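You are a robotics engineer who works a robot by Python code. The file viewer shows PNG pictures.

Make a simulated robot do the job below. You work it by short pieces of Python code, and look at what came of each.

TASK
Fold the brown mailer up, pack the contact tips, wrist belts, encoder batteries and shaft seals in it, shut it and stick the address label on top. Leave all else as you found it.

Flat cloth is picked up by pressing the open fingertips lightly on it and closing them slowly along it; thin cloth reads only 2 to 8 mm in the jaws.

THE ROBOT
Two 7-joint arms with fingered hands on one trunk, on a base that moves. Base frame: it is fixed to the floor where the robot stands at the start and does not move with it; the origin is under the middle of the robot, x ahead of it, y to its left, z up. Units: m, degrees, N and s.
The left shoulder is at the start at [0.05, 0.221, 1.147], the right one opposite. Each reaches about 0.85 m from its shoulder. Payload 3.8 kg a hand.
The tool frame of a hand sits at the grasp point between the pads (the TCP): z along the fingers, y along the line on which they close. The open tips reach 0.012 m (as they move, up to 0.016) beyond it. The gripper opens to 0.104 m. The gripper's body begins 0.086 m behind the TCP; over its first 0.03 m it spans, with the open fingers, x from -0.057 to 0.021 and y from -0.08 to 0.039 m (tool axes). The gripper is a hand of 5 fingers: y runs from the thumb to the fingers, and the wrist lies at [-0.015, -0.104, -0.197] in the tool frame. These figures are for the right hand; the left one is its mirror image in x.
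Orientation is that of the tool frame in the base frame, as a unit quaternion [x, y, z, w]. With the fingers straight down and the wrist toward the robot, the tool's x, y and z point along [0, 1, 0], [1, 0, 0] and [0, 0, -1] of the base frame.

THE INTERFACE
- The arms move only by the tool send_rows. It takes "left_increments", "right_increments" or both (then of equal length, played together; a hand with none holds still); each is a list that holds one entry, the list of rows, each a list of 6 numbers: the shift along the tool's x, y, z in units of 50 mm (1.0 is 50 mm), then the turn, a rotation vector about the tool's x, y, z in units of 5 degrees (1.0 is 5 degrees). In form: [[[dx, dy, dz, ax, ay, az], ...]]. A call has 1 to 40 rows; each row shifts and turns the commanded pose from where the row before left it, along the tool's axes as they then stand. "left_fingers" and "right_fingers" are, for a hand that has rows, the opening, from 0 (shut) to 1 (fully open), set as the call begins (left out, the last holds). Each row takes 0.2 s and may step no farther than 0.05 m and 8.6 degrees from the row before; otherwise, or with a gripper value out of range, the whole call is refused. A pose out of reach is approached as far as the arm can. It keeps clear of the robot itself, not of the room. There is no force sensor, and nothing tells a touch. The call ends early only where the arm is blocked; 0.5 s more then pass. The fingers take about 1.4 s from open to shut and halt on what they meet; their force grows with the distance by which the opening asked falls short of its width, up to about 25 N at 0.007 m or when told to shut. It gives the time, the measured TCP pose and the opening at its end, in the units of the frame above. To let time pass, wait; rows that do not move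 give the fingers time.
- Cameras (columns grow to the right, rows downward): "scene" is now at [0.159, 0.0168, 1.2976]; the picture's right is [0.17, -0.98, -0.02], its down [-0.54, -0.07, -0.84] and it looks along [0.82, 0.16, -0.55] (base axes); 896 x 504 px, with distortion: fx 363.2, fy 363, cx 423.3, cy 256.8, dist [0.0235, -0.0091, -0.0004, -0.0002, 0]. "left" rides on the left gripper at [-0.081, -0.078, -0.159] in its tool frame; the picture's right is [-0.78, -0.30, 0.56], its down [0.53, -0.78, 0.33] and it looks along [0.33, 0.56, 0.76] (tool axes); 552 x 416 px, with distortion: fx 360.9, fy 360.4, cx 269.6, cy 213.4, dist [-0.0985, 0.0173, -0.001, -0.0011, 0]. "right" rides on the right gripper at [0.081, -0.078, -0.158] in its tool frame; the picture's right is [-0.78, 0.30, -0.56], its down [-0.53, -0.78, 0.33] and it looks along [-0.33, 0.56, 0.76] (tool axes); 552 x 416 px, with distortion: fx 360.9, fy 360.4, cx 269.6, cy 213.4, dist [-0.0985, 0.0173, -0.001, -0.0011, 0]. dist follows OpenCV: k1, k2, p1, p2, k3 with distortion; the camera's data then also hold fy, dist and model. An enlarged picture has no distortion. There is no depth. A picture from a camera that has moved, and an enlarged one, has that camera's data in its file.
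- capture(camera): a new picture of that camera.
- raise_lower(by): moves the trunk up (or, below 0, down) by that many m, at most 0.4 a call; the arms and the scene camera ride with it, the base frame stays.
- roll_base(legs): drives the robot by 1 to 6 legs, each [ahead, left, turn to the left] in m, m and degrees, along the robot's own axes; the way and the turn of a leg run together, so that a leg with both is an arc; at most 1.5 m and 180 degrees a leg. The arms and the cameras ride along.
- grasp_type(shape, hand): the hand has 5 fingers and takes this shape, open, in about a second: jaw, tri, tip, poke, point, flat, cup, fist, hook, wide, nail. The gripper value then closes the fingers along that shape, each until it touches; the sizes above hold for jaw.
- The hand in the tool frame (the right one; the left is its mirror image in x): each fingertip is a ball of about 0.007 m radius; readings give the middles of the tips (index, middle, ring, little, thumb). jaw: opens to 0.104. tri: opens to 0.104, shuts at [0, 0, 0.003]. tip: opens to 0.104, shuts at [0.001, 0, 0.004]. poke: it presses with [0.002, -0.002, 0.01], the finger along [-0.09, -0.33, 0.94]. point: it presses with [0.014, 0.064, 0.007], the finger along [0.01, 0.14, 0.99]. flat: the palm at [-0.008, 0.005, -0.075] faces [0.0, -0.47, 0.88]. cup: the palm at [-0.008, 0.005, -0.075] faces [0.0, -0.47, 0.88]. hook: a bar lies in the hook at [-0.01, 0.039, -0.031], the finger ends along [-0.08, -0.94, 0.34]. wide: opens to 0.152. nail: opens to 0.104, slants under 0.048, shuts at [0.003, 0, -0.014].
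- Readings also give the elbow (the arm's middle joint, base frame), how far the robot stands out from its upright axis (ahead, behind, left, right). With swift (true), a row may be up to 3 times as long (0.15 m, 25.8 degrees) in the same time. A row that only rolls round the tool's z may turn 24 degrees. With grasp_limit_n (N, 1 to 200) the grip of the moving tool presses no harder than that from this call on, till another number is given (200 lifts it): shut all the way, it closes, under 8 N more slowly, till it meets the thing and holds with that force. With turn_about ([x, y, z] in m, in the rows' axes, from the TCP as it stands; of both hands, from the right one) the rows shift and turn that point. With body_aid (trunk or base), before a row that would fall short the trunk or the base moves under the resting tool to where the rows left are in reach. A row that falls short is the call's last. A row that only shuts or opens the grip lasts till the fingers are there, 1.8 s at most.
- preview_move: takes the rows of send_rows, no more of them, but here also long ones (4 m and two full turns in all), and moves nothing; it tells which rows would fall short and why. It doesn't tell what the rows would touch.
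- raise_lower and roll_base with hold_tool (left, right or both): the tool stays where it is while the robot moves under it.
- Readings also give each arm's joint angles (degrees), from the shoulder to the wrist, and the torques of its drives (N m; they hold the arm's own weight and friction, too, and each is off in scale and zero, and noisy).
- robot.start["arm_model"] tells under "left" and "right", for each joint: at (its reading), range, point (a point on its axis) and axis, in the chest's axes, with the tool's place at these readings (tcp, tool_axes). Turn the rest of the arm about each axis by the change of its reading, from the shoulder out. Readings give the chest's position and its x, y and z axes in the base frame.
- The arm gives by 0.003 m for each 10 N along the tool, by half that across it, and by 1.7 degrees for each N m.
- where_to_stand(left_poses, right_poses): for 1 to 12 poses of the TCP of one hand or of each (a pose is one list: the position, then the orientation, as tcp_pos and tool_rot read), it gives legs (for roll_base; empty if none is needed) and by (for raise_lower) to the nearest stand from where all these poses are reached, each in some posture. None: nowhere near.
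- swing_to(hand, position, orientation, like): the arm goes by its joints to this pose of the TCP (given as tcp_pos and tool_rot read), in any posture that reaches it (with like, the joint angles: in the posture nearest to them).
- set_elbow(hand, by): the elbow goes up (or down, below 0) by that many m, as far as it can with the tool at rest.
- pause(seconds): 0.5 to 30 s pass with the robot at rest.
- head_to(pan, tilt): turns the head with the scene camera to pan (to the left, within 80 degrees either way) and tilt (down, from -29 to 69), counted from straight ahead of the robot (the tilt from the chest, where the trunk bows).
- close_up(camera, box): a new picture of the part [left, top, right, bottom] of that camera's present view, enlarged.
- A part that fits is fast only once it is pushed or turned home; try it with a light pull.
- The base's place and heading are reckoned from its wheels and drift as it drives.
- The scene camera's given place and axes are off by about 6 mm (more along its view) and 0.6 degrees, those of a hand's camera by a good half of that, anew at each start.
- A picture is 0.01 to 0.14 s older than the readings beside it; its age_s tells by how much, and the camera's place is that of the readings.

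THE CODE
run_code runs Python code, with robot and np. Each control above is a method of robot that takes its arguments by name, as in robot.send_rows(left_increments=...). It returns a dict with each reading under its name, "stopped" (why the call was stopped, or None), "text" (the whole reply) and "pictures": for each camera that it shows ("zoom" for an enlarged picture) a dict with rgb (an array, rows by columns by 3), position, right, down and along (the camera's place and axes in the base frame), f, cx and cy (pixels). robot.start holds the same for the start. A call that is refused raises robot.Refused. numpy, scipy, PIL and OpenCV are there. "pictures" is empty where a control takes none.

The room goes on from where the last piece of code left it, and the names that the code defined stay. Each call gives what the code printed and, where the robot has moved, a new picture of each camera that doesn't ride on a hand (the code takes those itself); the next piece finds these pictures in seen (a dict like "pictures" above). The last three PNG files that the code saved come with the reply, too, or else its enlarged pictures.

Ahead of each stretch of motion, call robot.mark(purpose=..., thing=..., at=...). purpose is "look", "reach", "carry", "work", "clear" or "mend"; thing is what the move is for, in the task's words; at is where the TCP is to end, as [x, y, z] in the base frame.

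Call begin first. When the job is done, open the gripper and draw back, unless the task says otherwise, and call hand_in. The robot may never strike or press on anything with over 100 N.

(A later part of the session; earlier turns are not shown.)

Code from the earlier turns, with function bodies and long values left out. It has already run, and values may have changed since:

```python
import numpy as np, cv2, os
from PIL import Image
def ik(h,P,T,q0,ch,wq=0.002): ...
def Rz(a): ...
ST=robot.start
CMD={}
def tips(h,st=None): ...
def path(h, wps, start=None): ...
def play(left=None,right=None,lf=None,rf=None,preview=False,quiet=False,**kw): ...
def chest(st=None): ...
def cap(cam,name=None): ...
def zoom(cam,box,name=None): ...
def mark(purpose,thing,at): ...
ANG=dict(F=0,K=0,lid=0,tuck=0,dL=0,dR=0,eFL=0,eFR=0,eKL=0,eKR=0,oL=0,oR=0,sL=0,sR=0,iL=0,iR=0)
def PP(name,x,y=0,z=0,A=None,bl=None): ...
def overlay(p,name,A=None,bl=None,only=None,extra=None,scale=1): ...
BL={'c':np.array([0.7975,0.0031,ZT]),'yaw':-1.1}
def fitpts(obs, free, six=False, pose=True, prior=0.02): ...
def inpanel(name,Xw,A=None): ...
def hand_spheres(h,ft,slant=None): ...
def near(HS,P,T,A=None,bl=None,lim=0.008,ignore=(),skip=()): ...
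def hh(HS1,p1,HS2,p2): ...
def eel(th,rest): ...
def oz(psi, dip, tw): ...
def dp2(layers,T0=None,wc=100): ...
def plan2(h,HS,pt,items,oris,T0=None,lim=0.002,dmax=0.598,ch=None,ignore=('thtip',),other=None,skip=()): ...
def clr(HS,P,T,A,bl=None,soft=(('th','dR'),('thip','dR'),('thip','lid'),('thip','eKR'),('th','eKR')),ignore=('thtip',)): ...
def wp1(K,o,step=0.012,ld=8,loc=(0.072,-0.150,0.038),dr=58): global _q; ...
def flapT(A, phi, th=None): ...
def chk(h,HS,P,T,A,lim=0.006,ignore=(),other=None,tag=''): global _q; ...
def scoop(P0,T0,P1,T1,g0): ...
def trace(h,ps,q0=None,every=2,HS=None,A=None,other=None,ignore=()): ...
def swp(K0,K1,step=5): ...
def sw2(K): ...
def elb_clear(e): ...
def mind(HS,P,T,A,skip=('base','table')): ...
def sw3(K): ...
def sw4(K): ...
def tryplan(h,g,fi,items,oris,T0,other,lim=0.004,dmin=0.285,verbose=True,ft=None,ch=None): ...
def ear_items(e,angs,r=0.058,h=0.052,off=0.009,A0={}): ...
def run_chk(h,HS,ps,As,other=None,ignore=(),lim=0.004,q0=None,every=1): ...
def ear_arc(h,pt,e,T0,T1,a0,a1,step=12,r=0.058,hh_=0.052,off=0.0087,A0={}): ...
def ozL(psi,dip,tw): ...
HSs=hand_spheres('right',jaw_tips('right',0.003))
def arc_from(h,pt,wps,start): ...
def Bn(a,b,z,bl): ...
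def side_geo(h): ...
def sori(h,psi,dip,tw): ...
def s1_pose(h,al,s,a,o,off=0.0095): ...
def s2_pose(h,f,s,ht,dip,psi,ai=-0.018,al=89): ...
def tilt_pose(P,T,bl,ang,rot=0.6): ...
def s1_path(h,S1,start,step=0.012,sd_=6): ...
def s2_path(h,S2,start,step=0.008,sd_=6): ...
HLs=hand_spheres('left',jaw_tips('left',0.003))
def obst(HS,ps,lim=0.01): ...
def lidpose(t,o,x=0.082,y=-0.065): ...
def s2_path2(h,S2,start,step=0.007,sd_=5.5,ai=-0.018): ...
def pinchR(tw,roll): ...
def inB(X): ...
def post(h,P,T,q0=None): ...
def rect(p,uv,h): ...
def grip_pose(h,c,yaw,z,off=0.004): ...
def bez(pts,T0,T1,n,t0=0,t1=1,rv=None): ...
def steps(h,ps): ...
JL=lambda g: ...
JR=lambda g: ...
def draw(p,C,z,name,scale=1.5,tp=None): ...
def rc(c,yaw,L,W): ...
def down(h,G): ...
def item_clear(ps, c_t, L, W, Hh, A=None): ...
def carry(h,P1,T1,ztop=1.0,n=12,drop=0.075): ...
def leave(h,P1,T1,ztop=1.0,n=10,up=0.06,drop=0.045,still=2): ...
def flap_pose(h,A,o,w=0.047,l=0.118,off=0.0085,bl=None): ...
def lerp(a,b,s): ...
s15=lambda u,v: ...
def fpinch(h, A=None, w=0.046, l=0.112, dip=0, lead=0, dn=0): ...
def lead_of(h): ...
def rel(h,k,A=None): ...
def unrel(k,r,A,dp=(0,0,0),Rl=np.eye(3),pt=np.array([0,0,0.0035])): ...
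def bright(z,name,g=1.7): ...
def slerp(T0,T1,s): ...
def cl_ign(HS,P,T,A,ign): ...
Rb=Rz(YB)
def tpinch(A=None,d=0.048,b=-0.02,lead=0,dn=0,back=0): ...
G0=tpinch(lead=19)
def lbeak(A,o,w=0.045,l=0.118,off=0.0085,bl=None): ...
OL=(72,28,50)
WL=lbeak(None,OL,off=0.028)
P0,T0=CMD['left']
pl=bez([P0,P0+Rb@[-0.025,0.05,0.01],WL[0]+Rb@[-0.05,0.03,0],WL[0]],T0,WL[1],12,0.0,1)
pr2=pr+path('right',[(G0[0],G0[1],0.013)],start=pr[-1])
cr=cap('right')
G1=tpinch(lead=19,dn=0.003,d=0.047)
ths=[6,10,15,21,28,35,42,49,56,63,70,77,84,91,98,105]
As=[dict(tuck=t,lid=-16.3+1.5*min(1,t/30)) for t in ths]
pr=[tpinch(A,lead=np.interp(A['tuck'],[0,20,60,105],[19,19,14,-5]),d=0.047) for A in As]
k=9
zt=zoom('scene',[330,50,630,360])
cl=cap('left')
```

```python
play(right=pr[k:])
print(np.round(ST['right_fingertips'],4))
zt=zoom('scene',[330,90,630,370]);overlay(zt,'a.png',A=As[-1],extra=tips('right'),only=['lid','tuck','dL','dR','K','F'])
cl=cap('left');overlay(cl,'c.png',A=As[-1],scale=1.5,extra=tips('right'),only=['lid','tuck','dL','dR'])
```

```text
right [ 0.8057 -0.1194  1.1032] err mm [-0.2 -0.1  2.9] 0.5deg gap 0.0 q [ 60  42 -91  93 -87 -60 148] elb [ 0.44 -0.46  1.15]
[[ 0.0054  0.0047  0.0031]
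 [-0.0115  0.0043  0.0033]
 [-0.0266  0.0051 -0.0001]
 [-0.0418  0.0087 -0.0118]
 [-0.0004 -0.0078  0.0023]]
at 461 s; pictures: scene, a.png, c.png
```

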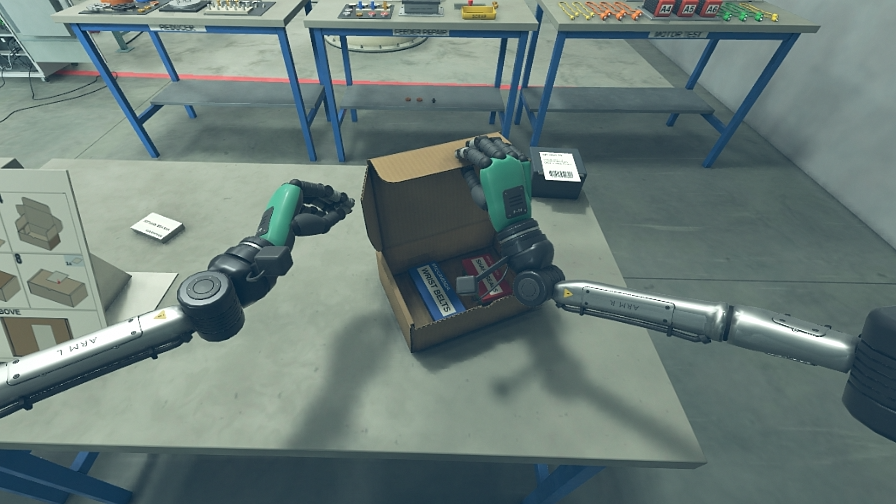

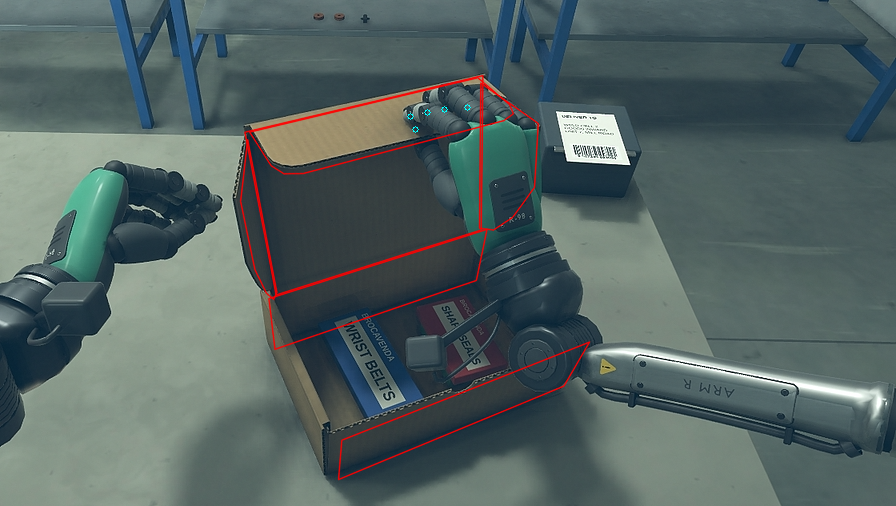

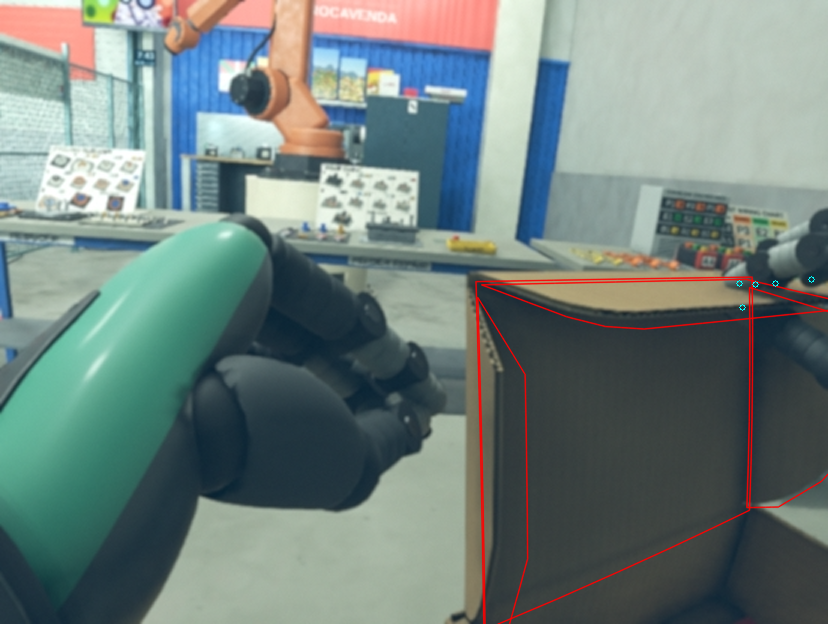

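```python
Tt=pr[-1][1]
def tp_T(th,T,**k):
    A=dict(tuck=th,lid=-14.8);P,T1=tpinch(A,d=0.047,**k);return P+T1@[0,0,0.0035]-T@[0,0,0.0035],T
p3=[tp_T(111,Tt),tp_T(116,Tt)]
T4=tpinch(dict(tuck=76,lid=-14.8),lead=0)[1]
p4=[tp_T(th,slerp(Tt,T4,s)) for th,s in ((108,0.25),(97,0.5),(86,0.75),(77,1))]
print(near(HSs,*p3[-1],dict(tuck=112,lid=-15),lim=0.025,ignore=('f0tip','f1tip','f2tip','f3tip','thtip','f0','f1','f2','f3','thip')))
play(right=p3+p4,quiet=True)
P,T=CMD['right']
mark('clear','brown mailer',P-0.055*T[:,2])
play(right=[(P,T),(P-0.002*T[:,2],T)]+path('right',[(P-0.055*T[:,2],T,0.018)],start=(P-0.002*T[:,2],T)),rf=0.05/0.104)
zt=zoom('scene',[330,90,630,370]);bright(zt,'a.png',1.4)
cl=cap('left');cr=cap('right')
def big(p,name,g=1.4): Image.fromarray(np.clip(cv2.resize(p['rgb'],None,fx=1.5,fy=1.5,interpolation=cv2.INTER_CUBIC)*g,0,255).astype(np.uint8)).save(name)
big(cl,'b.png');big(cr,'c.png')
```

```text
{'th-tuck': 16}
right [ 0.7685 -0.1396  1.1509] err mm [ 0.6 -2.1  0.5] 0.5deg gap 0.0499 q [ 71  60 -88 121 -41 -40 114] elb [ 0.4  -0.52  1.21]
at 466 s; pictures: scene, a.png, b.png, c.png
```

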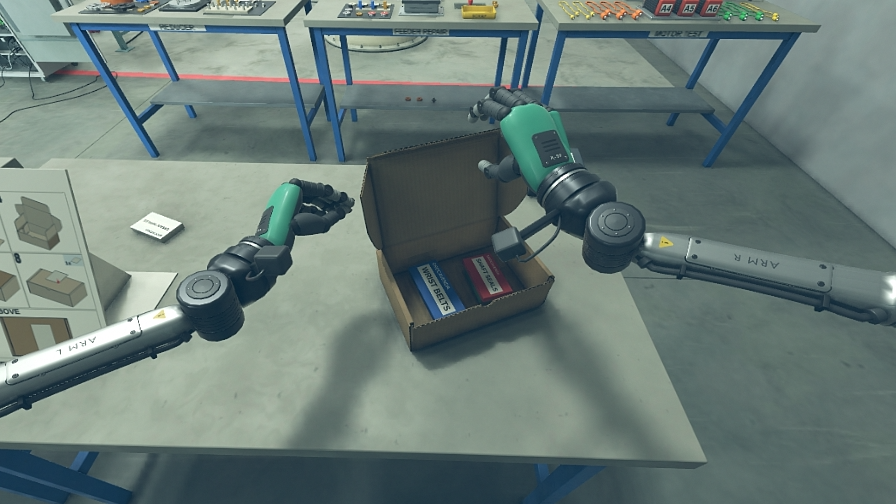

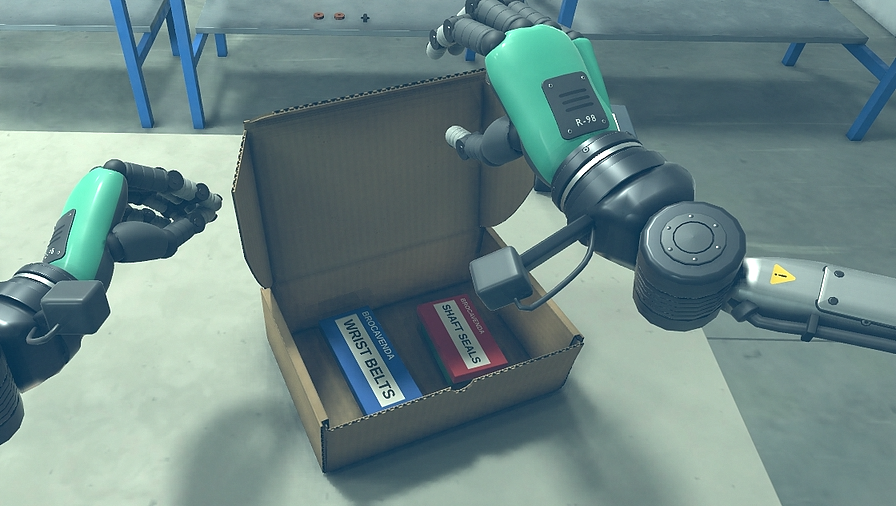

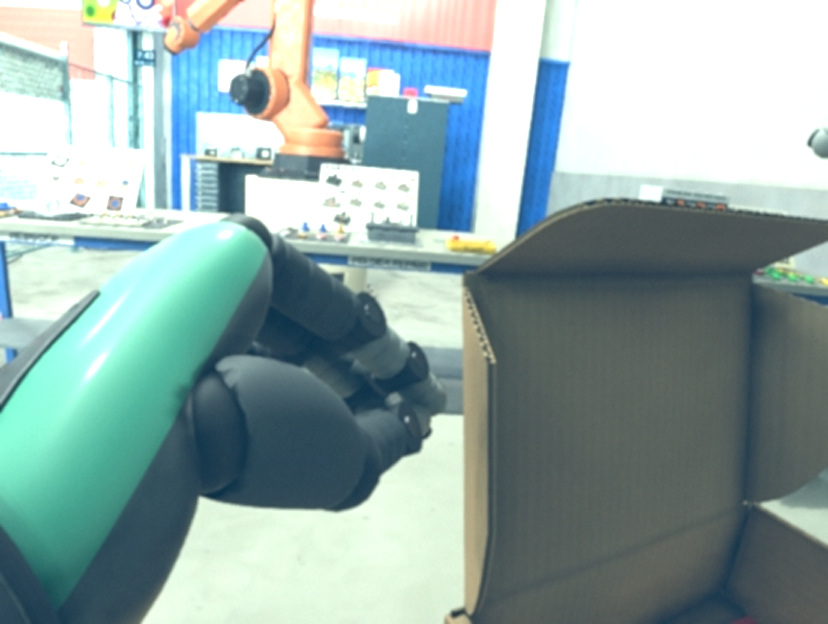

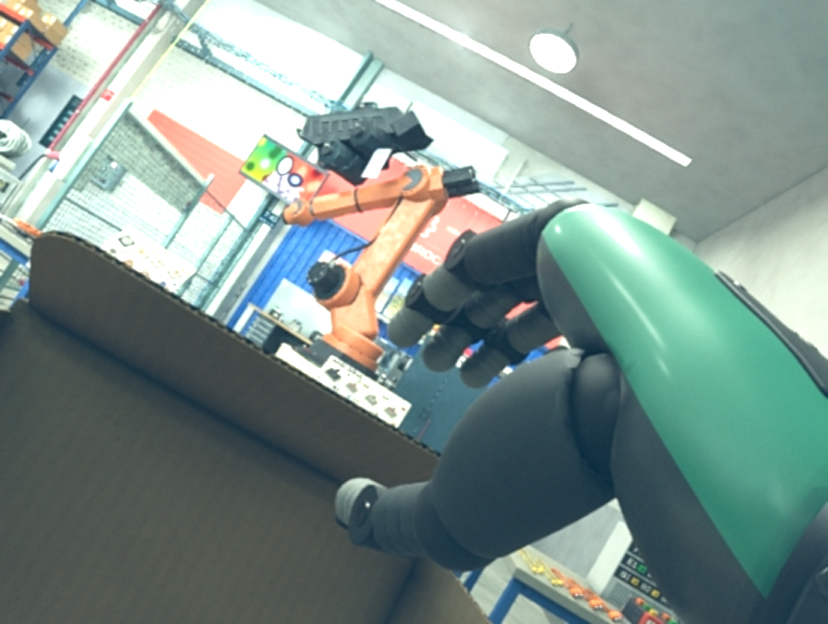

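```python
obs=[(zt,'F',0.0785,-0.1257,(326,431),0),(zt,'F',0.0785,0.1257,(582,344),0),(zt,'F',0.0785,0.0113,(474,382),0),(zt,'F',0.0785,-0.0113,(450,389),0),
(zt,'base',-0.0855,0.1295,(324,473),-0.0015),(zt,'base',-0.0855,-0.1295,(563,387),-0.0015),(zt,'K',0.0795,-0.121,(486,226),0),(zt,'K',0.0795,0.121,(268,289),0),
(zt,'lid',0.164,0.118,(245,123),0),(zt,'dL',0.07,-0.132,(233,194),0),(zt,'dL',0.07,-0.07,(247,268),0),
(cl,'lid',0.164,0.118,s15(464,274),0),(cl,'dL',0.07,-0.132,s15(492,361),0),(cl,'K',0.0795,-0.121,s15(746,503),0),(cl,'tuck',0.073,0.094,s15(600,201),0),
(cr,'tuck',0.073,0.094,s15(62,233),0),(cr,'lid',0.164,0.118,s15(14,302),0)]
ANG.update(tuck=72,lid=-15)
fitpts(obs,['F','K','lid','dL','tuck']);YB=BL['yaw'];Rb=Rz(YB)
overlay(zt,'a.png',only=['lid','tuck','dL','dR','K','F']);overlay(cr,'c.png',scale=1.5,only=['lid','tuck','dL','dR']);overlay(cl,'b.png',scale=1.5,only=['lid','tuck','dL','dR'])
```

```text
c [ 0.7325 -0.1279  0.86  ] ypr [23.5 -0.  -0. ] {'F': 84.8, 'K': 91.8, 'lid': -16.8, 'dL': 65.5, 'tuck': 70.7} res [ 2.   1.1  1.2  0.4  2.7  2.9  5.1  0.4  4.7  1.1  6.4  2.4  1.6  3.1
  9.9 18.4  4.4]
at 466 s; pictures: a.png, c.png, b.png
```

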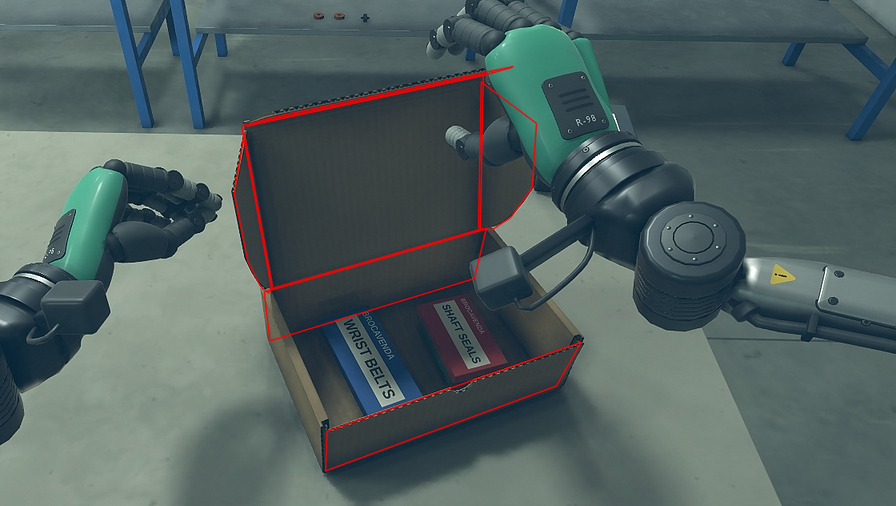

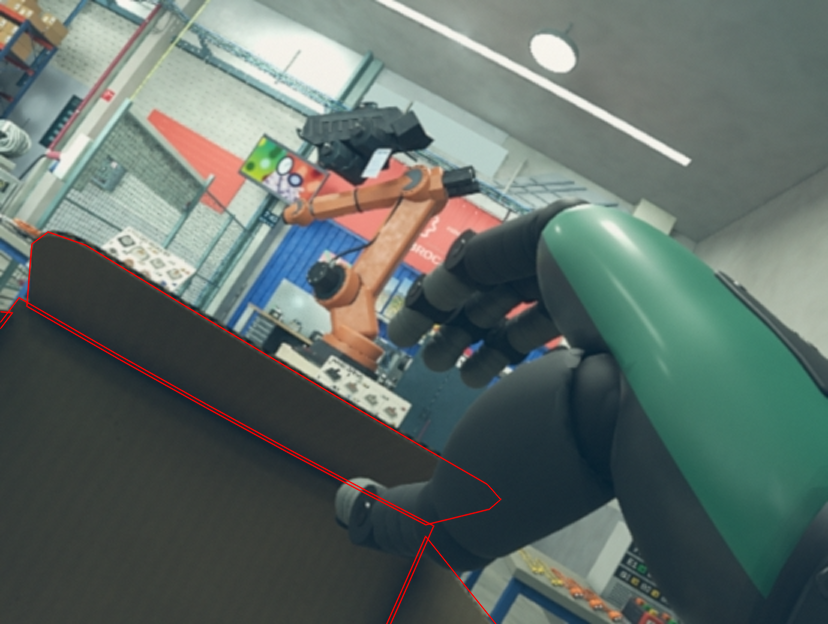

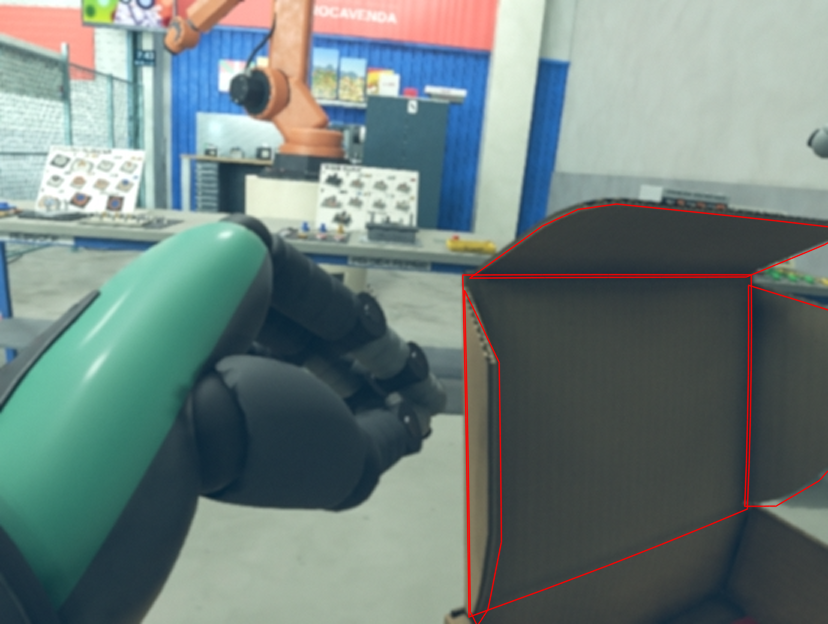

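```python
ANG['K']=91;ANG['lid']=-16
q0=np.array(ST['right_joint angles'],float)
for dl in (40,50):
    G=fpinch('right',w=0.046,l=0.114,dip=dl);print('delta',dl,G[0].round(3),near(JR(0.04),*G,lim=0.012))
    q=q0
    for s in np.linspace(0.2,1,5): q,e,_,pt=ik('right',CMD['right'][0]+(G[0]-CMD['right'][0])*s,slerp(CMD['right'][1],G[1],s),q,chest())
    print(q.round(0),e,pt[3].round(2))
    for ph in (-10,10,28,42):
        A=dict(lid=ph-1,dR=92,dL=93);G=fpinch('right',A,w=0.046,l=0.114,dip=dl,lead=0);q,e,_,pt=ik('right',*G,q,chest());GLb=lbeak(A,OL)
        print('  ',ph,G[0].round(3),q.round(0),'%.3f'%e,pt[3].round(2),near(HSs,*G,A,lim=0.012,ignore=('f0tip','f1tip','f2tip','f3tip','thtip')),hh(HSs,G,HLs,GLb))
```

```text
delta 40 [ 0.846 -0.219  1.066] {}
[ 71.  42. -72.  97.  32. -77. 122.] 1.2574764518683172e-06 [ 0.46 -0.46  1.2 ]
   -10 [ 0.83  -0.212  1.065] [ 70.  37. -74. 100.  20. -92. 139.] 0.000 [ 0.47 -0.43  1.19] {'f0-dR': 10, 'f1-dR': 9} ('wrist', 'cam', 169)
   10 [ 0.793 -0.228  1.048] [ 59.  48. -78. 114.  -1. -83. 161.] 0.000 [ 0.42 -0.48  1.16] {'f0-dR': 10, 'f1-dR': 9} ('wrist', 'cam', 162)
   28 [ 0.766 -0.24   1.021] [ 27.  46. -58. 115. -35. -72. 172.] 0.000 [ 0.35 -0.48  1.08] {'f0-dR': 10, 'f1-dR': 9} ('wrist', 'thip', 167)
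   42 [ 0.751 -0.247  0.995] [-11.  -5.  -6. 107. -87. -20. 172.] 0.000 [ 0.2  -0.25  0.98] {'palm-F': 8, 'f3-F': 3, 'palm-eFR': 9, 'f3-eFR': 4, 'f0-dR': 10, 'f1-dR': 9, 'palm-oR': 12, 'f3-oR': 1, 'f3-sR': 1, 'f3-iR': 4} ('wrist', 'thip', 166)
delta 50 [ 0.846 -0.219  1.066] {}
[ 75.  36. -72.  90.  37. -85. 113.] 1.6977677276617993e-06 [ 0.48 -0.43  1.21]
   -10 [ 0.83  -0.212  1.065] [ 73.  32. -74.  93.  28. -97. 131.] 0.000 [ 0.49 -0.42  1.2 ] {'th-tuck': 8, 'f0-dR': 10, 'f1-dR': 9} ('wrist', 'f0', 174)
   10 [ 0.793 -0.228  1.048] [ 63.  46. -76. 113.  10. -88. 151.] 0.000 [ 0.44 -0.47  1.17] {'th-tuck': 8, 'f0-dR': 10, 'f1-dR': 9} ('wrist', 'cam', 164)
   28 [ 0.766 -0.24   1.022] [ 50.  52. -78. 118. -15. -80. 172.] 0.000 [ 0.39 -0.5   1.14] {'th-tuck': 8, 'f0-dR': 10, 'f1-dR': 9} ('wrist', 'cam', 165)
   42 [ 0.751 -0.247  0.996] [  9.  38. -41. 112. -49. -61. 172.] 0.000 [ 0.29 -0.45  1.04] {'th-tuck': 8, 'f3-eFR': 9, 'f0-dR': 10, 'f1-dR': 9, 'f3-oR': 6, 'f3-sR': 6, 'f3-iR': 8} ('wrist', 'thip', 167)
at 466 s; pictures: none, as the robot has not moved
```

```python
DL=46
G=fpinch('right',w=0.046,l=0.114,dip=DL,lead=0);Gp=(G[0]-0.055*G[1][:,2],G[1])
P0,T0=CMD['right']
pr=bez([P0,P0+Rb@[-0.025,-0.05,0.0],Gp[0]+Rb@[-0.03,-0.01,0.01],Gp[0]],T0,G[1],13,0,1)
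pr+=path('right',[(G[0],G[1],0.014)],start=pr[-1])
print(steps('right',pr));run_chk('right',JR(0.045),pr,[None]*len(pr),lim=0.011)
play(right=pr,preview=True);
```

```text
(np.float64(0.014), np.float64(6.9))
16 [ 0.846 -0.219  1.066] [ 77.  39. -77.  93.  38. -80. 119.] e 0.000 elb [ 0.48 -0.45  1.22] {}  
every row is in reach
right fingertips at the last pose, as now bent (base frame): [[0.718, -0.031, 1.063], [0.73, -0.021, 1.054], [0.742, -0.011, 1.05], [0.755, 0.003, 1.053], [0.765, -0.076, 1.065]]
at 466 s; pictures: scene
```

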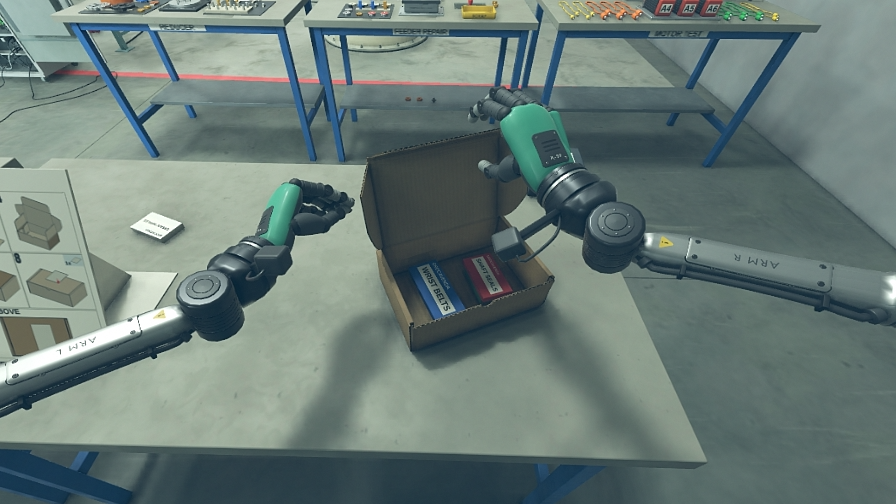

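```python
WP,LP=0.041,0.112
G=fpinch('right',w=WP,l=LP,dip=DL,lead=0)
pr=pr[:13]+path('right',[(G[0],G[1],0.014)],start=pr[12])
run_chk('right',JR(0.045),pr,[None]*len(pr),lim=0.009);print(near(HSs,*G,lim=0.01))
mark('reach','brown mailer',G[0])
play(right=pr,rf=0.042/0.104)
cr=cap('right');overlay(cr,'c.png',scale=1.5,extra=tips('right'),only=['lid','tuck','dL','dR']);big(cr,'b.png')
zt=zoom('scene',[330,90,630,370]);overlay(zt,'a.png',only=['lid','tuck','dL','dR','K','F'])
print([inpanel('dR',x).round(4) for x in tips('right')])
```

```text
17 [ 0.849 -0.216  1.063] [ 77.  38. -77.  92.  38. -80. 119.] e 0.000 elb [ 0.48 -0.44  1.22] {}  
{'f0-dR': 10, 'f0tip-dR': 1, 'f1-dR': 9, 'f1tip-dR': 1, 'f2tip-dR': 1, 'f3tip-dR': 8, 'thtip-dR': 0}
right [ 0.8507 -0.2169  1.0612] err mm [ 1.4 -0.7 -2. ] 0.4deg gap 0.0422 q [ 78  39 -78  91  39 -79 119] elb [ 0.48 -0.44  1.22]
[array([ 0.0357,  0.1136, -0.03  ]), array([ 0.047 ,  0.102 , -0.0293]), array([ 0.0619,  0.0936, -0.0301]), array([ 0.0814,  0.0923, -0.0317]), array([0.0404, 0.1115, 0.0265])]
at 470 s; pictures: scene, c.png, b.png, a.png
```

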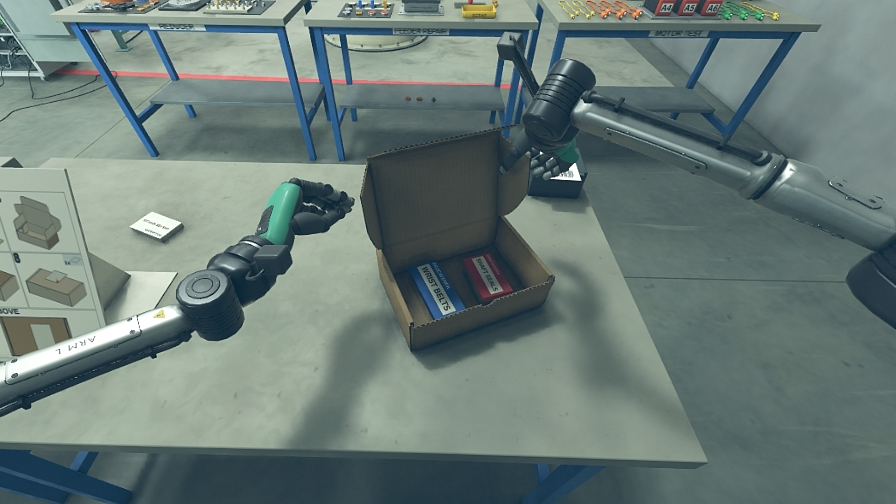

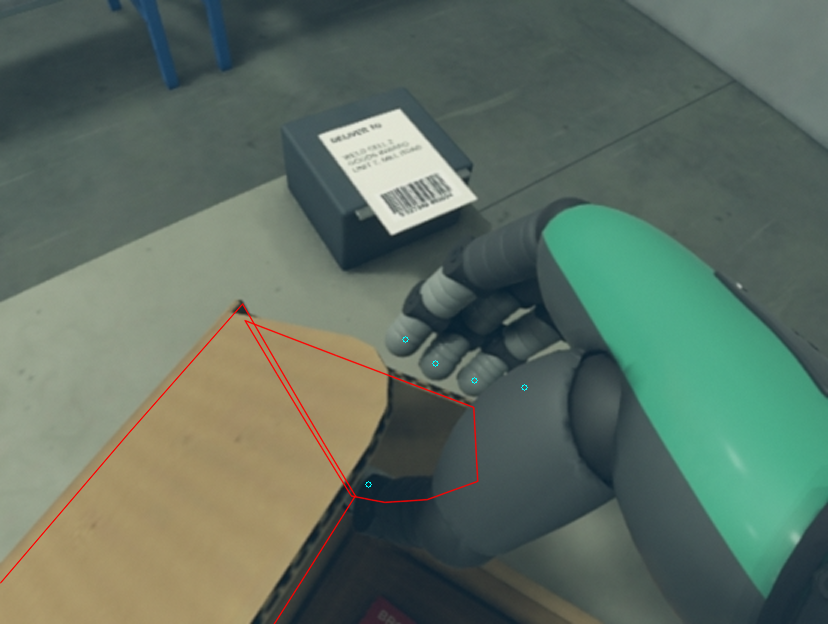

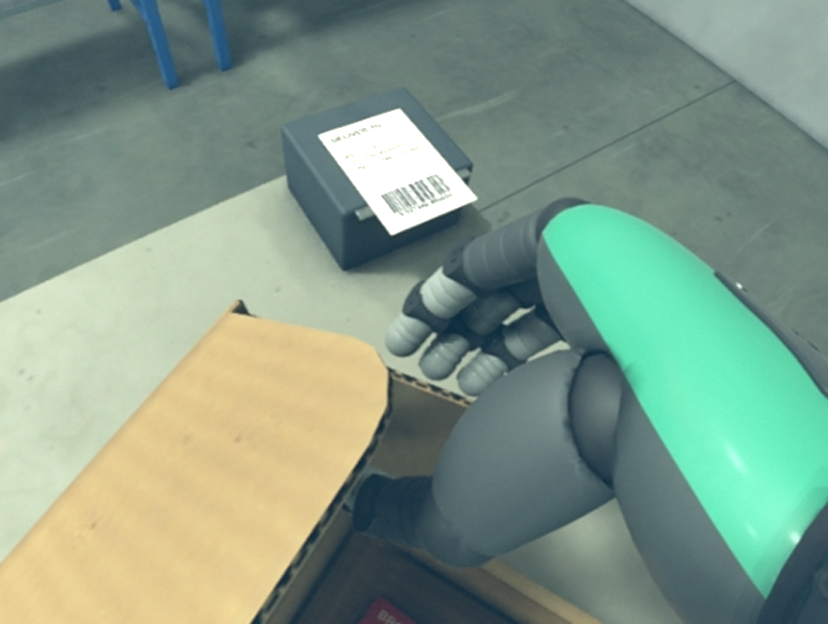

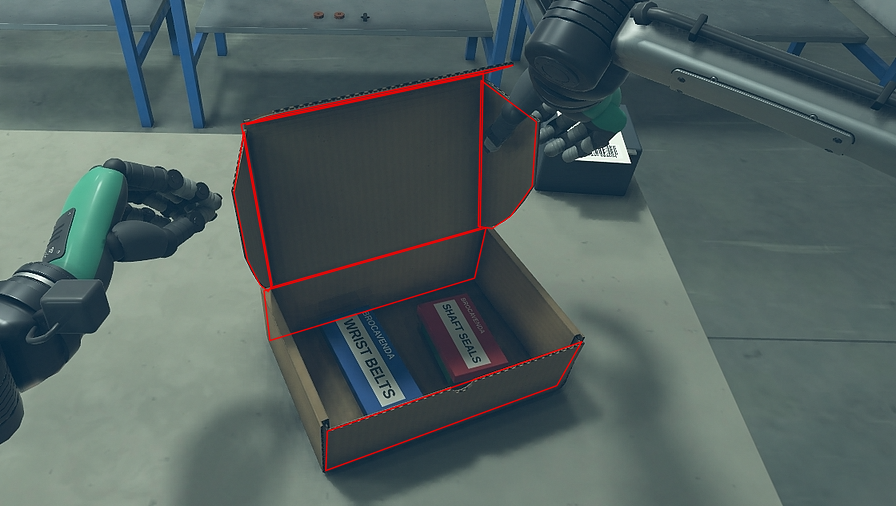

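```python
zlab1=zoom('right',[180,50,330,180],'t.png')
G=fpinch('right',w=WP,l=LP,dip=DL,lead=0,dn=0.001)
GLc=lbeak(None,OL,w=0.046,l=0.118,off=0.009)
mark('work','brown mailer',G[0])
play(left=path('left',[(GLc[0],GLc[1],0.007)]),right=[G],rf=0,grasp_limit_n=20,quiet=True);play(right=[G],rf=0,quiet=True)
print(np.round(ST['right_fingertips'],4))
A1=dict(ANG);pl=[];pr=[];As=[];N=7
for i in range(1,N+1):
    s=i/N;A=dict(lid=A1['lid']+(-6-A1['lid'])*s,dL=A1['dL']+(95-A1['dL'])*s,dR=A1['dR']+(93-A1['dR'])*s);As.append(A)
    pl.append(lbeak(A,OL,w=0.046-0.002*s,l=0.118,off=0.0075));pr.append(fpinch('right',A,w=WP,l=LP-0.002*min(1,2*s),dip=DL,lead=-4*s,dn=0.001))
print(steps('left',pl),steps('right',pr))
play(left=pl,right=pr);ANG.update(As[-1])
print(np.round(ST['right_fingertips'],4),np.round(ST['left_fingertips'],4))
zt=zoom('scene',[330,110,630,370]);bright(zt,'a.png',1.5);cl=cap('left');big(cl,'b.png');overlay(zt,'c.png',only=['lid','tuck','dL','dR','K','F'])
```

```text
[[ 0.0059  0.0043  0.004 ]
 [-0.0104  0.0045  0.004 ]
 [-0.0288  0.0043  0.    ]
 [-0.0421  0.006  -0.0124]
 [-0.0004 -0.0112  0.004 ]]
(np.float64(0.007), np.float64(0.0)) (np.float64(0.004), np.float64(2.2))
left [0.7162 0.006  1.0622] err mm [-2.   0.2  0. ] 0.4deg gap 0.0001 q [ 30  56 -58 124 -38 -38 133] elb [0.34 0.39 1.12]
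right [ 0.8251 -0.2162  1.0563] err mm [ 1.2 -2.9 -1.2] 0.4deg gap 0.0 q [ 74  40 -80 102  25 -87 140] elb [ 0.47 -0.45  1.2 ]
[[ 0.0061  0.0062  0.0039]
 [-0.0099  0.0054  0.0038]
 [-0.027   0.0047 -0.0011]
 [-0.0418  0.003  -0.0119]
 [ 0.0019 -0.0056  0.003 ]] [[-0.008   0.0045  0.0044]
 [ 0.0105  0.0008  0.003 ]
 [ 0.0274  0.0028 -0.0002]
 [ 0.0425  0.0061 -0.0114]
 [-0.0004 -0.0004  0.0013]]
at 474 s; pictures: scene, a.png, b.png, c.png
```

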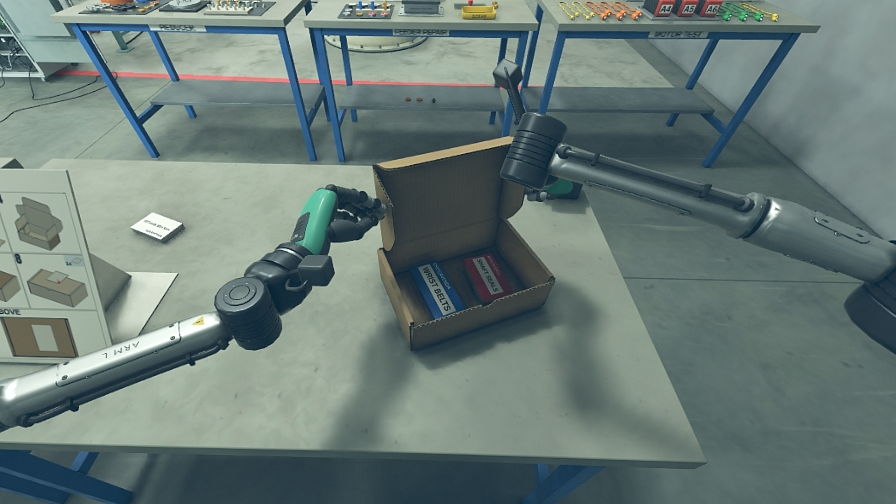

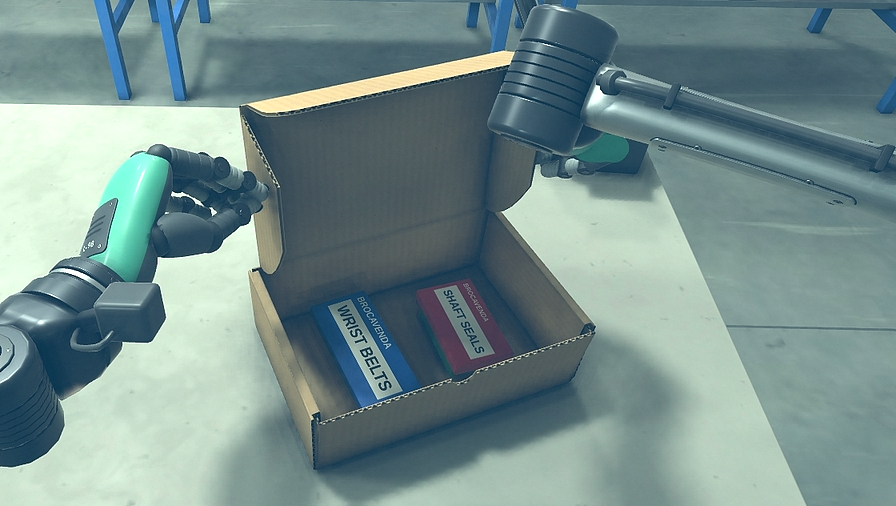

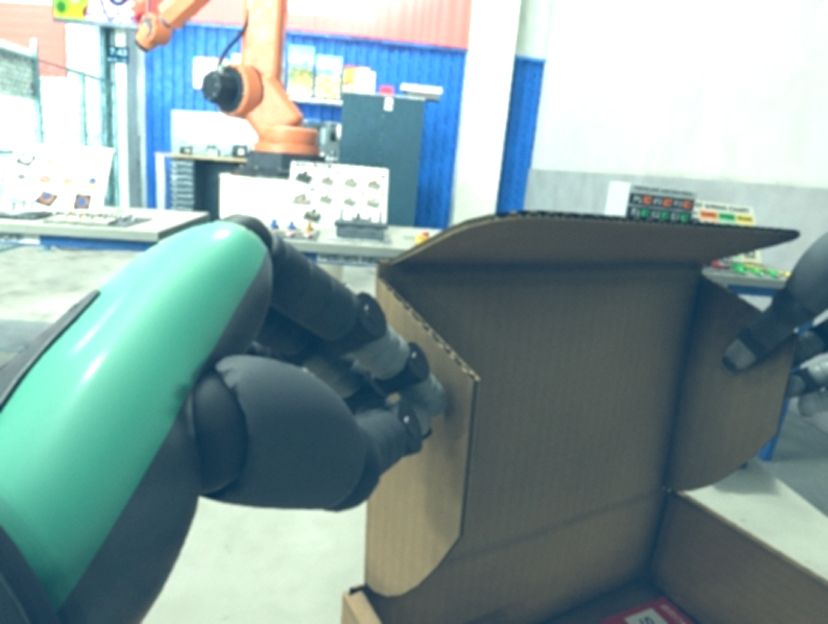

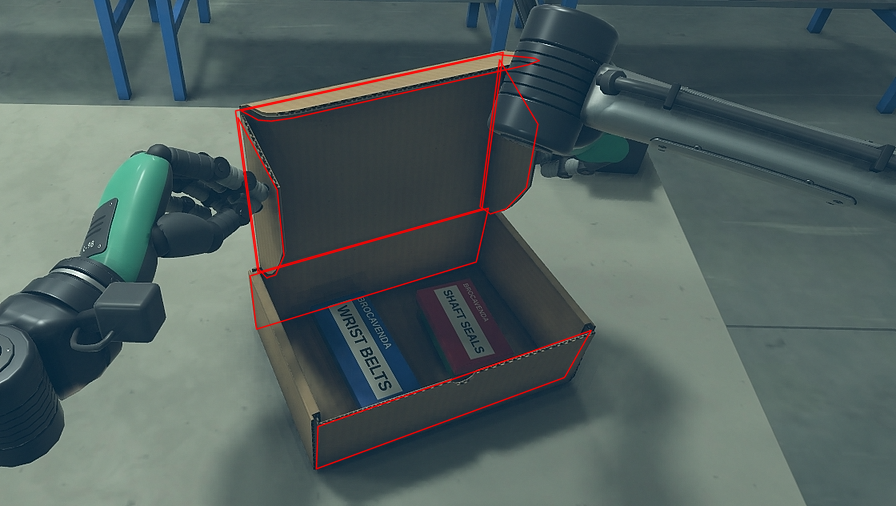

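```python
obs=[(zt,'F',0.0785,-0.1257,(317,423),0),(zt,'F',0.0785,0.1257,(594,333),0),(zt,'F',0.0785,0.0113,(476,372),0),(zt,'F',0.0785,-0.0113,(451,380),0),
(zt,'base',-0.0855,0.1295,(315,469),-0.0015),(zt,'base',-0.0855,-0.1295,(571,381),-0.0015),(zt,'K',0.0795,-0.121,(487,210),0),(zt,'K',0.0795,0.121,(254,269),0),
(zt,'lid',0.164,0.118,(241,106),0),(zt,'dL',0.07,-0.132,(278,184),0),(zt,'dL',0.07,-0.07,(282,253),0),(zt,'dR',0.07,0.07,(532,187),0),
(cl,'lid',0.164,0.118,s15(378,265),0),(cl,'dL',0.07,-0.132,s15(476,380),0),(cl,'dL',0.07,-0.07,s15(461,535),0),(cl,'K',0.0795,-0.121,s15(668,490),0),(cl,'dR',0.07,0.07,s15(778,431),0),(cl,'dR',0,0.157,s15(701,276),0)]
fitpts(obs,['F','K','lid','dL','dR']);YB=BL['yaw'];Rb=Rz(YB)
print([inpanel('dL',x).round(4) for x in tips('left')],[inpanel('dR',x).round(4) for x in tips('right')])
print(lead_of('right'))
overlay(cl,'b.png',scale=1.5,extra=tips('right'),only=['lid','tuck','dL','dR','sL','sR'])
z=zoom('left',[210,350,300,416]);bright(z,'a.png',1.5)
z=zoom('left',[420,290,520,365]);bright(z,'c.png',1.5)
```

```text
c [ 0.7335 -0.1302  0.86  ] ypr [22.4  0.  -0. ] {'F': 85.3, 'K': 90.1, 'lid': -5.2, 'dL': 93.8, 'dR': 92.4} res [1.4 0.7 0.5 0.2 2.7 0.6 3.2 3.  2.5 3.9 1.  0.9 3.2 3.2 1.  0.2 3.6 0.9]
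[array([ 0.0579, -0.1219, -0.01  ]), array([ 0.0503, -0.1086, -0.021 ]), array([ 0.0398, -0.1007, -0.0323]), array([ 0.0315, -0.0984, -0.0493]), array([ 0.058 , -0.1154, -0.017 ])] [array([ 0.0352,  0.1128, -0.0041]), array([ 0.0468,  0.1017, -0.0041]), array([ 0.0624,  0.0933, -0.0046]), array([ 0.0806,  0.0907, -0.0042]), array([0.0397, 0.1106, 0.0074])]
-4.3
at 474 s; pictures: b.png, a.png, c.png
```

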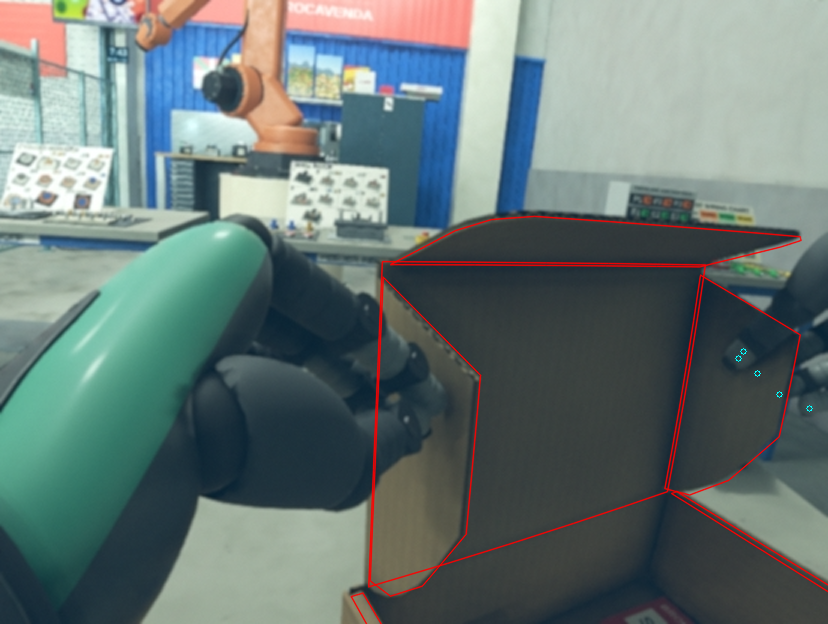

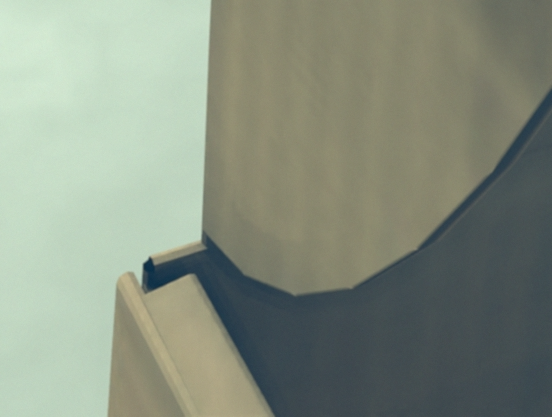

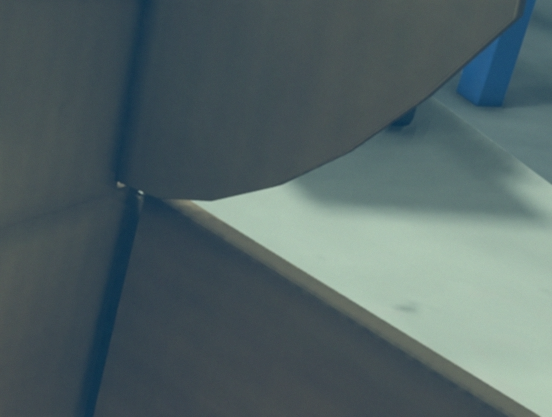

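```python
A1=dict(ANG);rR=rel('right','dR');PL0,TL0=CMD['left'];tLa=np.array(ST['left_fingertips'][0]);xL=inpanel('dL',PL0+TL0@tLa)
HLb=hand_spheres('left',ST['left_fingertips']);HRb=hand_spheres('right',ST['right_fingertips'])
pl=[];pr=[];As=[]
for i,ph in enumerate([-3,0,3.5,7,11,15,19,23,27,30,32]):
    A=dict(lid=ph+90-A1['K'],dL=A1['dL']+1.0*min(1,(i+1)/2),dR=A1['dR']+1.0*min(1,(i+1)/2));As.append(A)
    pl.append((PP('dL',xL[0],xL[1],xL[2],A)-TL0@tLa,TL0));pr.append(unrel('dR',rR,A,dp=(0,-0.001*min(1,(i+1)/2),0)))
print(steps('left',pl),steps('right',pr))
run_chk('left',HLb,pl,As,ignore=('f0tip','f0'),lim=0.006,other=(HRb,pr[-1]));run_chk('right',HRb,pr,As,ignore=('f0tip','f1tip','f2tip','f3tip','thtip'),lim=0.004)
r=play(left=pl,right=pr,preview=True)
assert 'every row is in reach' in r['text']
mark('work','brown mailer',pr[-1][0])
k=5;play(left=pl[:k],right=pr[:k]);ANG.update(As[k-1])
zt=zoom('scene',[330,110,630,370]);cl=cap('left');overlay(cl,'b.png',scale=1.5,only=['lid','tuck','dL','dR','sL','sR']);overlay(zt,'c.png',only=['lid','tuck','dL','dR','K','F'])
```

```text
(np.float64(0.009), np.float64(0.0)) (np.float64(0.008), np.float64(4.0))
10 [ 0.656 -0.021  1.009] [ 19.  53. -63. 126. -55. -44. 139.] e 0.000 elb [0.31 0.38 1.09] {} ('thip', 'wrist', 167) card 0.320
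0 [ 0.82  -0.215  1.056] [ 73.  41. -81. 104.  22. -87. 143.] e 0.000 elb [ 0.47 -0.45  1.2 ] {'f0-dR': 2, 'f1-dR': 2}  
1 [ 0.814 -0.216  1.053] [ 72.  42. -81. 106.  19. -87. 147.] e 0.000 elb [ 0.46 -0.46  1.2 ] {'f0-dR': 2, 'f1-dR': 2}  
2 [ 0.808 -0.219  1.05 ] [ 70.  44. -82. 109.  15. -85. 150.] e 0.000 elb [ 0.45 -0.47  1.19] {'f0-dR': 2, 'f1-dR': 2}  
3 [ 0.802 -0.222  1.047] [ 68.  46. -83. 111.  11. -84. 154.] e 0.000 elb [ 0.44 -0.47  1.19] {'f0-dR': 2, 'f1-dR': 2}  
4 [ 0.795 -0.224  1.043] [ 66.  48. -84. 113.   6. -83. 159.] e 0.000 elb [ 0.43 -0.48  1.18] {'f0-dR': 2, 'f1-dR': 2}  
5 [ 0.789 -0.227  1.038] [ 64.  50. -85. 115.   0. -81. 164.] e 0.000 elb [ 0.43 -0.48  1.18] {'f0-dR': 2, 'f1-dR': 2}  
6 [ 0.783 -0.229  1.033] [ 62.  51. -86. 116.  -6. -80. 169.] e 0.000 elb [ 0.42 -0.49  1.17] {'f0-dR': 2, 'f1-dR': 2}  
7 [ 0.777 -0.232  1.028] [ 57.  51. -84. 116. -13. -79. 172.] e 0.000 elb [ 0.41 -0.49  1.16] {'f0-dR': 2, 'f1-dR': 2}  
8 [ 0.772 -0.234  1.022] [ 45.  51. -74. 115. -22. -77. 172.] e 0.000 elb [ 0.38 -0.49  1.13] {'f0-dR': 2, 'f1-dR': 2}  
9 [ 0.768 -0.236  1.017] [ 36.  49. -67. 115. -29. -74. 172.] e 0.000 elb [ 0.37 -0.49  1.11] {'f0-dR': 2, 'f1-dR': 2}  
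10 [ 0.766 -0.237  1.014] [ 30.  48. -61. 114. -34. -72. 172.] e 0.000 elb [ 0.35 -0.48  1.09] {'f0-dR': 2, 'f1-dR': 2}  
every row is in reach
left fingertips at the last pose, as now bent (base frame): [[0.948, -0.226, 1.015], [0.948, -0.239, 1.001], [0.946, -0.253, 0.992], [0.948, -0.273, 0.989], [0.952, -0.232, 1.008]]
right fingertips at the last pose, as now bent (base frame): [[0.816, -0.023, 1.017], [0.82, -0.021, 1.002], [0.828, -0.018, 0.986], [0.842, -0.013, 0.975], [0.824, -0.033, 1.013]]
left [ 0.6875 -0.009   1.0461] err mm [-0.2 -1.1  1.6] 0.4deg gap 0.0001 q [ 25  55 -60 127 -44 -42 134] elb [0.33 0.39 1.1 ]
right [ 0.7963 -0.2271  1.0438] err mm [ 0.9 -2.8  0.9] 0.5deg gap 0.0 q [ 67  48 -84 113   7 -83 159] elb [ 0.43 -0.48  1.18]
at 476 s; pictures: scene, b.png, c.png
```

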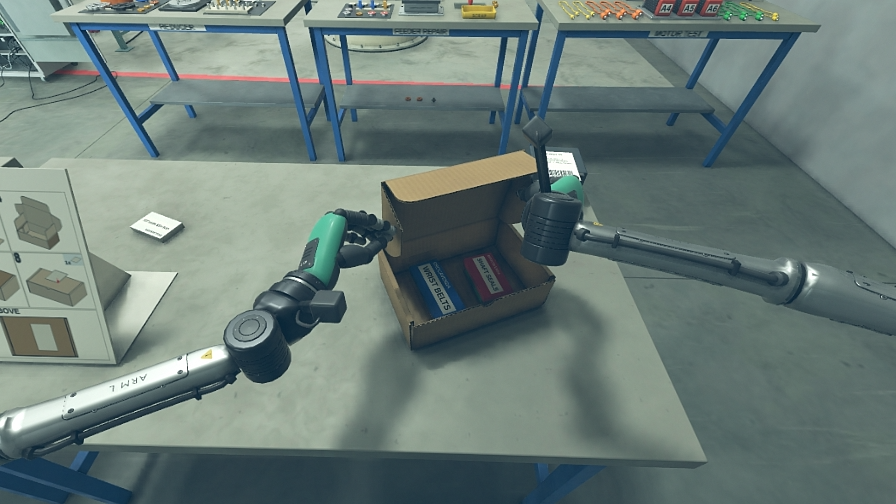

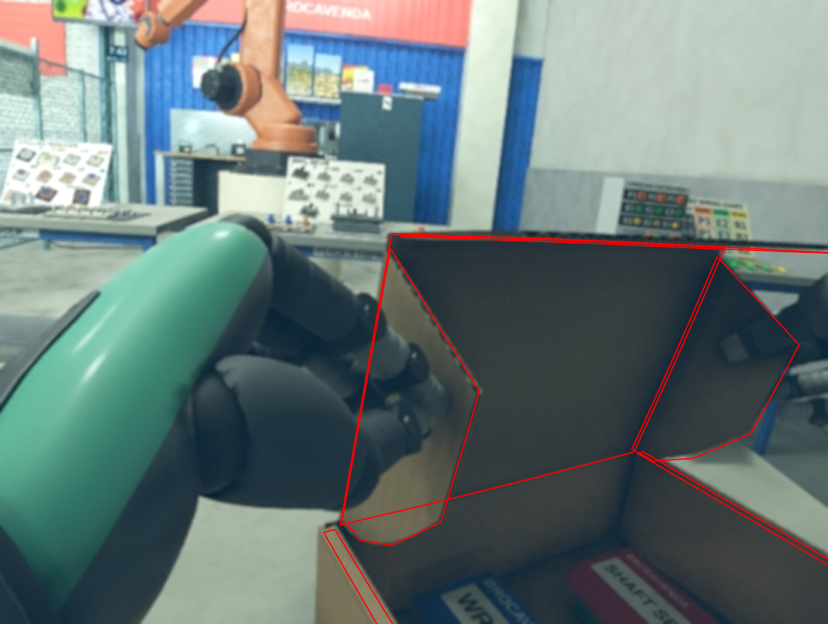

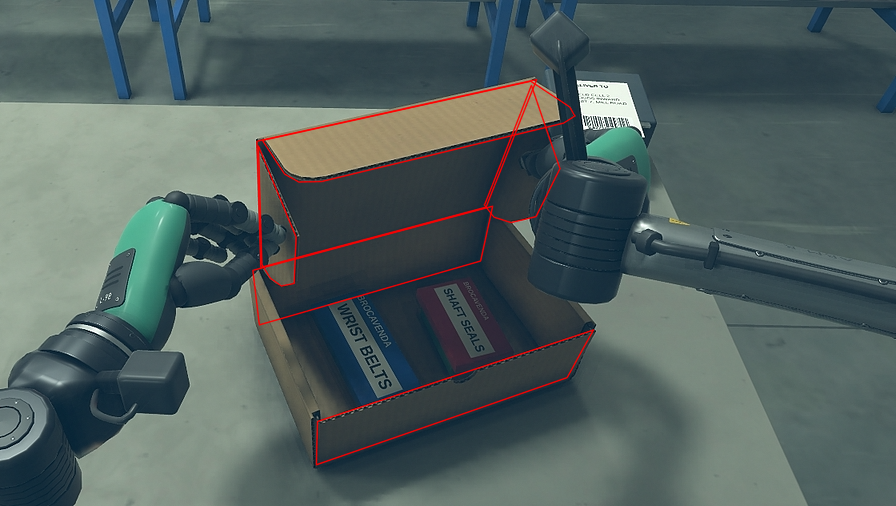

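```python
play(left=pl[k:],right=pr[k:]);ANG.update(As[-1])
zt=zoom('scene',[330,130,630,380]);cl=cap('left');big(cl,'b.png',1.3);overlay(zt,'c.png',only=['lid','tuck','dL','dR','K','F']);cr=cap('right');big(cr,'a.png',1.3)
print(np.round(ST['right_fingertips'],4),np.round(ST['left_fingertips'],4))
```

```text
left [ 0.6555 -0.0221  1.0094] err mm [-0.9 -1.3  0.4] 0.4deg gap 0.0001 q [ 19  53 -63 126 -55 -44 138] elb [0.31 0.38 1.09]
right [ 0.7671 -0.2387  1.0129] err mm [ 1.5 -2.1 -0.7] 0.4deg gap 0.0 q [ 31  48 -62 114 -32 -72 173] elb [ 0.35 -0.48  1.09]
[[ 0.0087  0.0054  0.0041]
 [-0.0103  0.0059  0.003 ]
 [-0.027   0.0047 -0.0011]
 [-0.0418  0.003  -0.0119]
 [ 0.0017 -0.0061  0.0024]] [[-0.008   0.0045  0.0044]
 [ 0.0105  0.0008  0.003 ]
 [ 0.0274  0.0028 -0.0002]
 [ 0.0425  0.0061 -0.0114]
 [ 0.0005  0.0013  0.0018]]
at 478 s; pictures: scene, b.png, c.png, a.png
```

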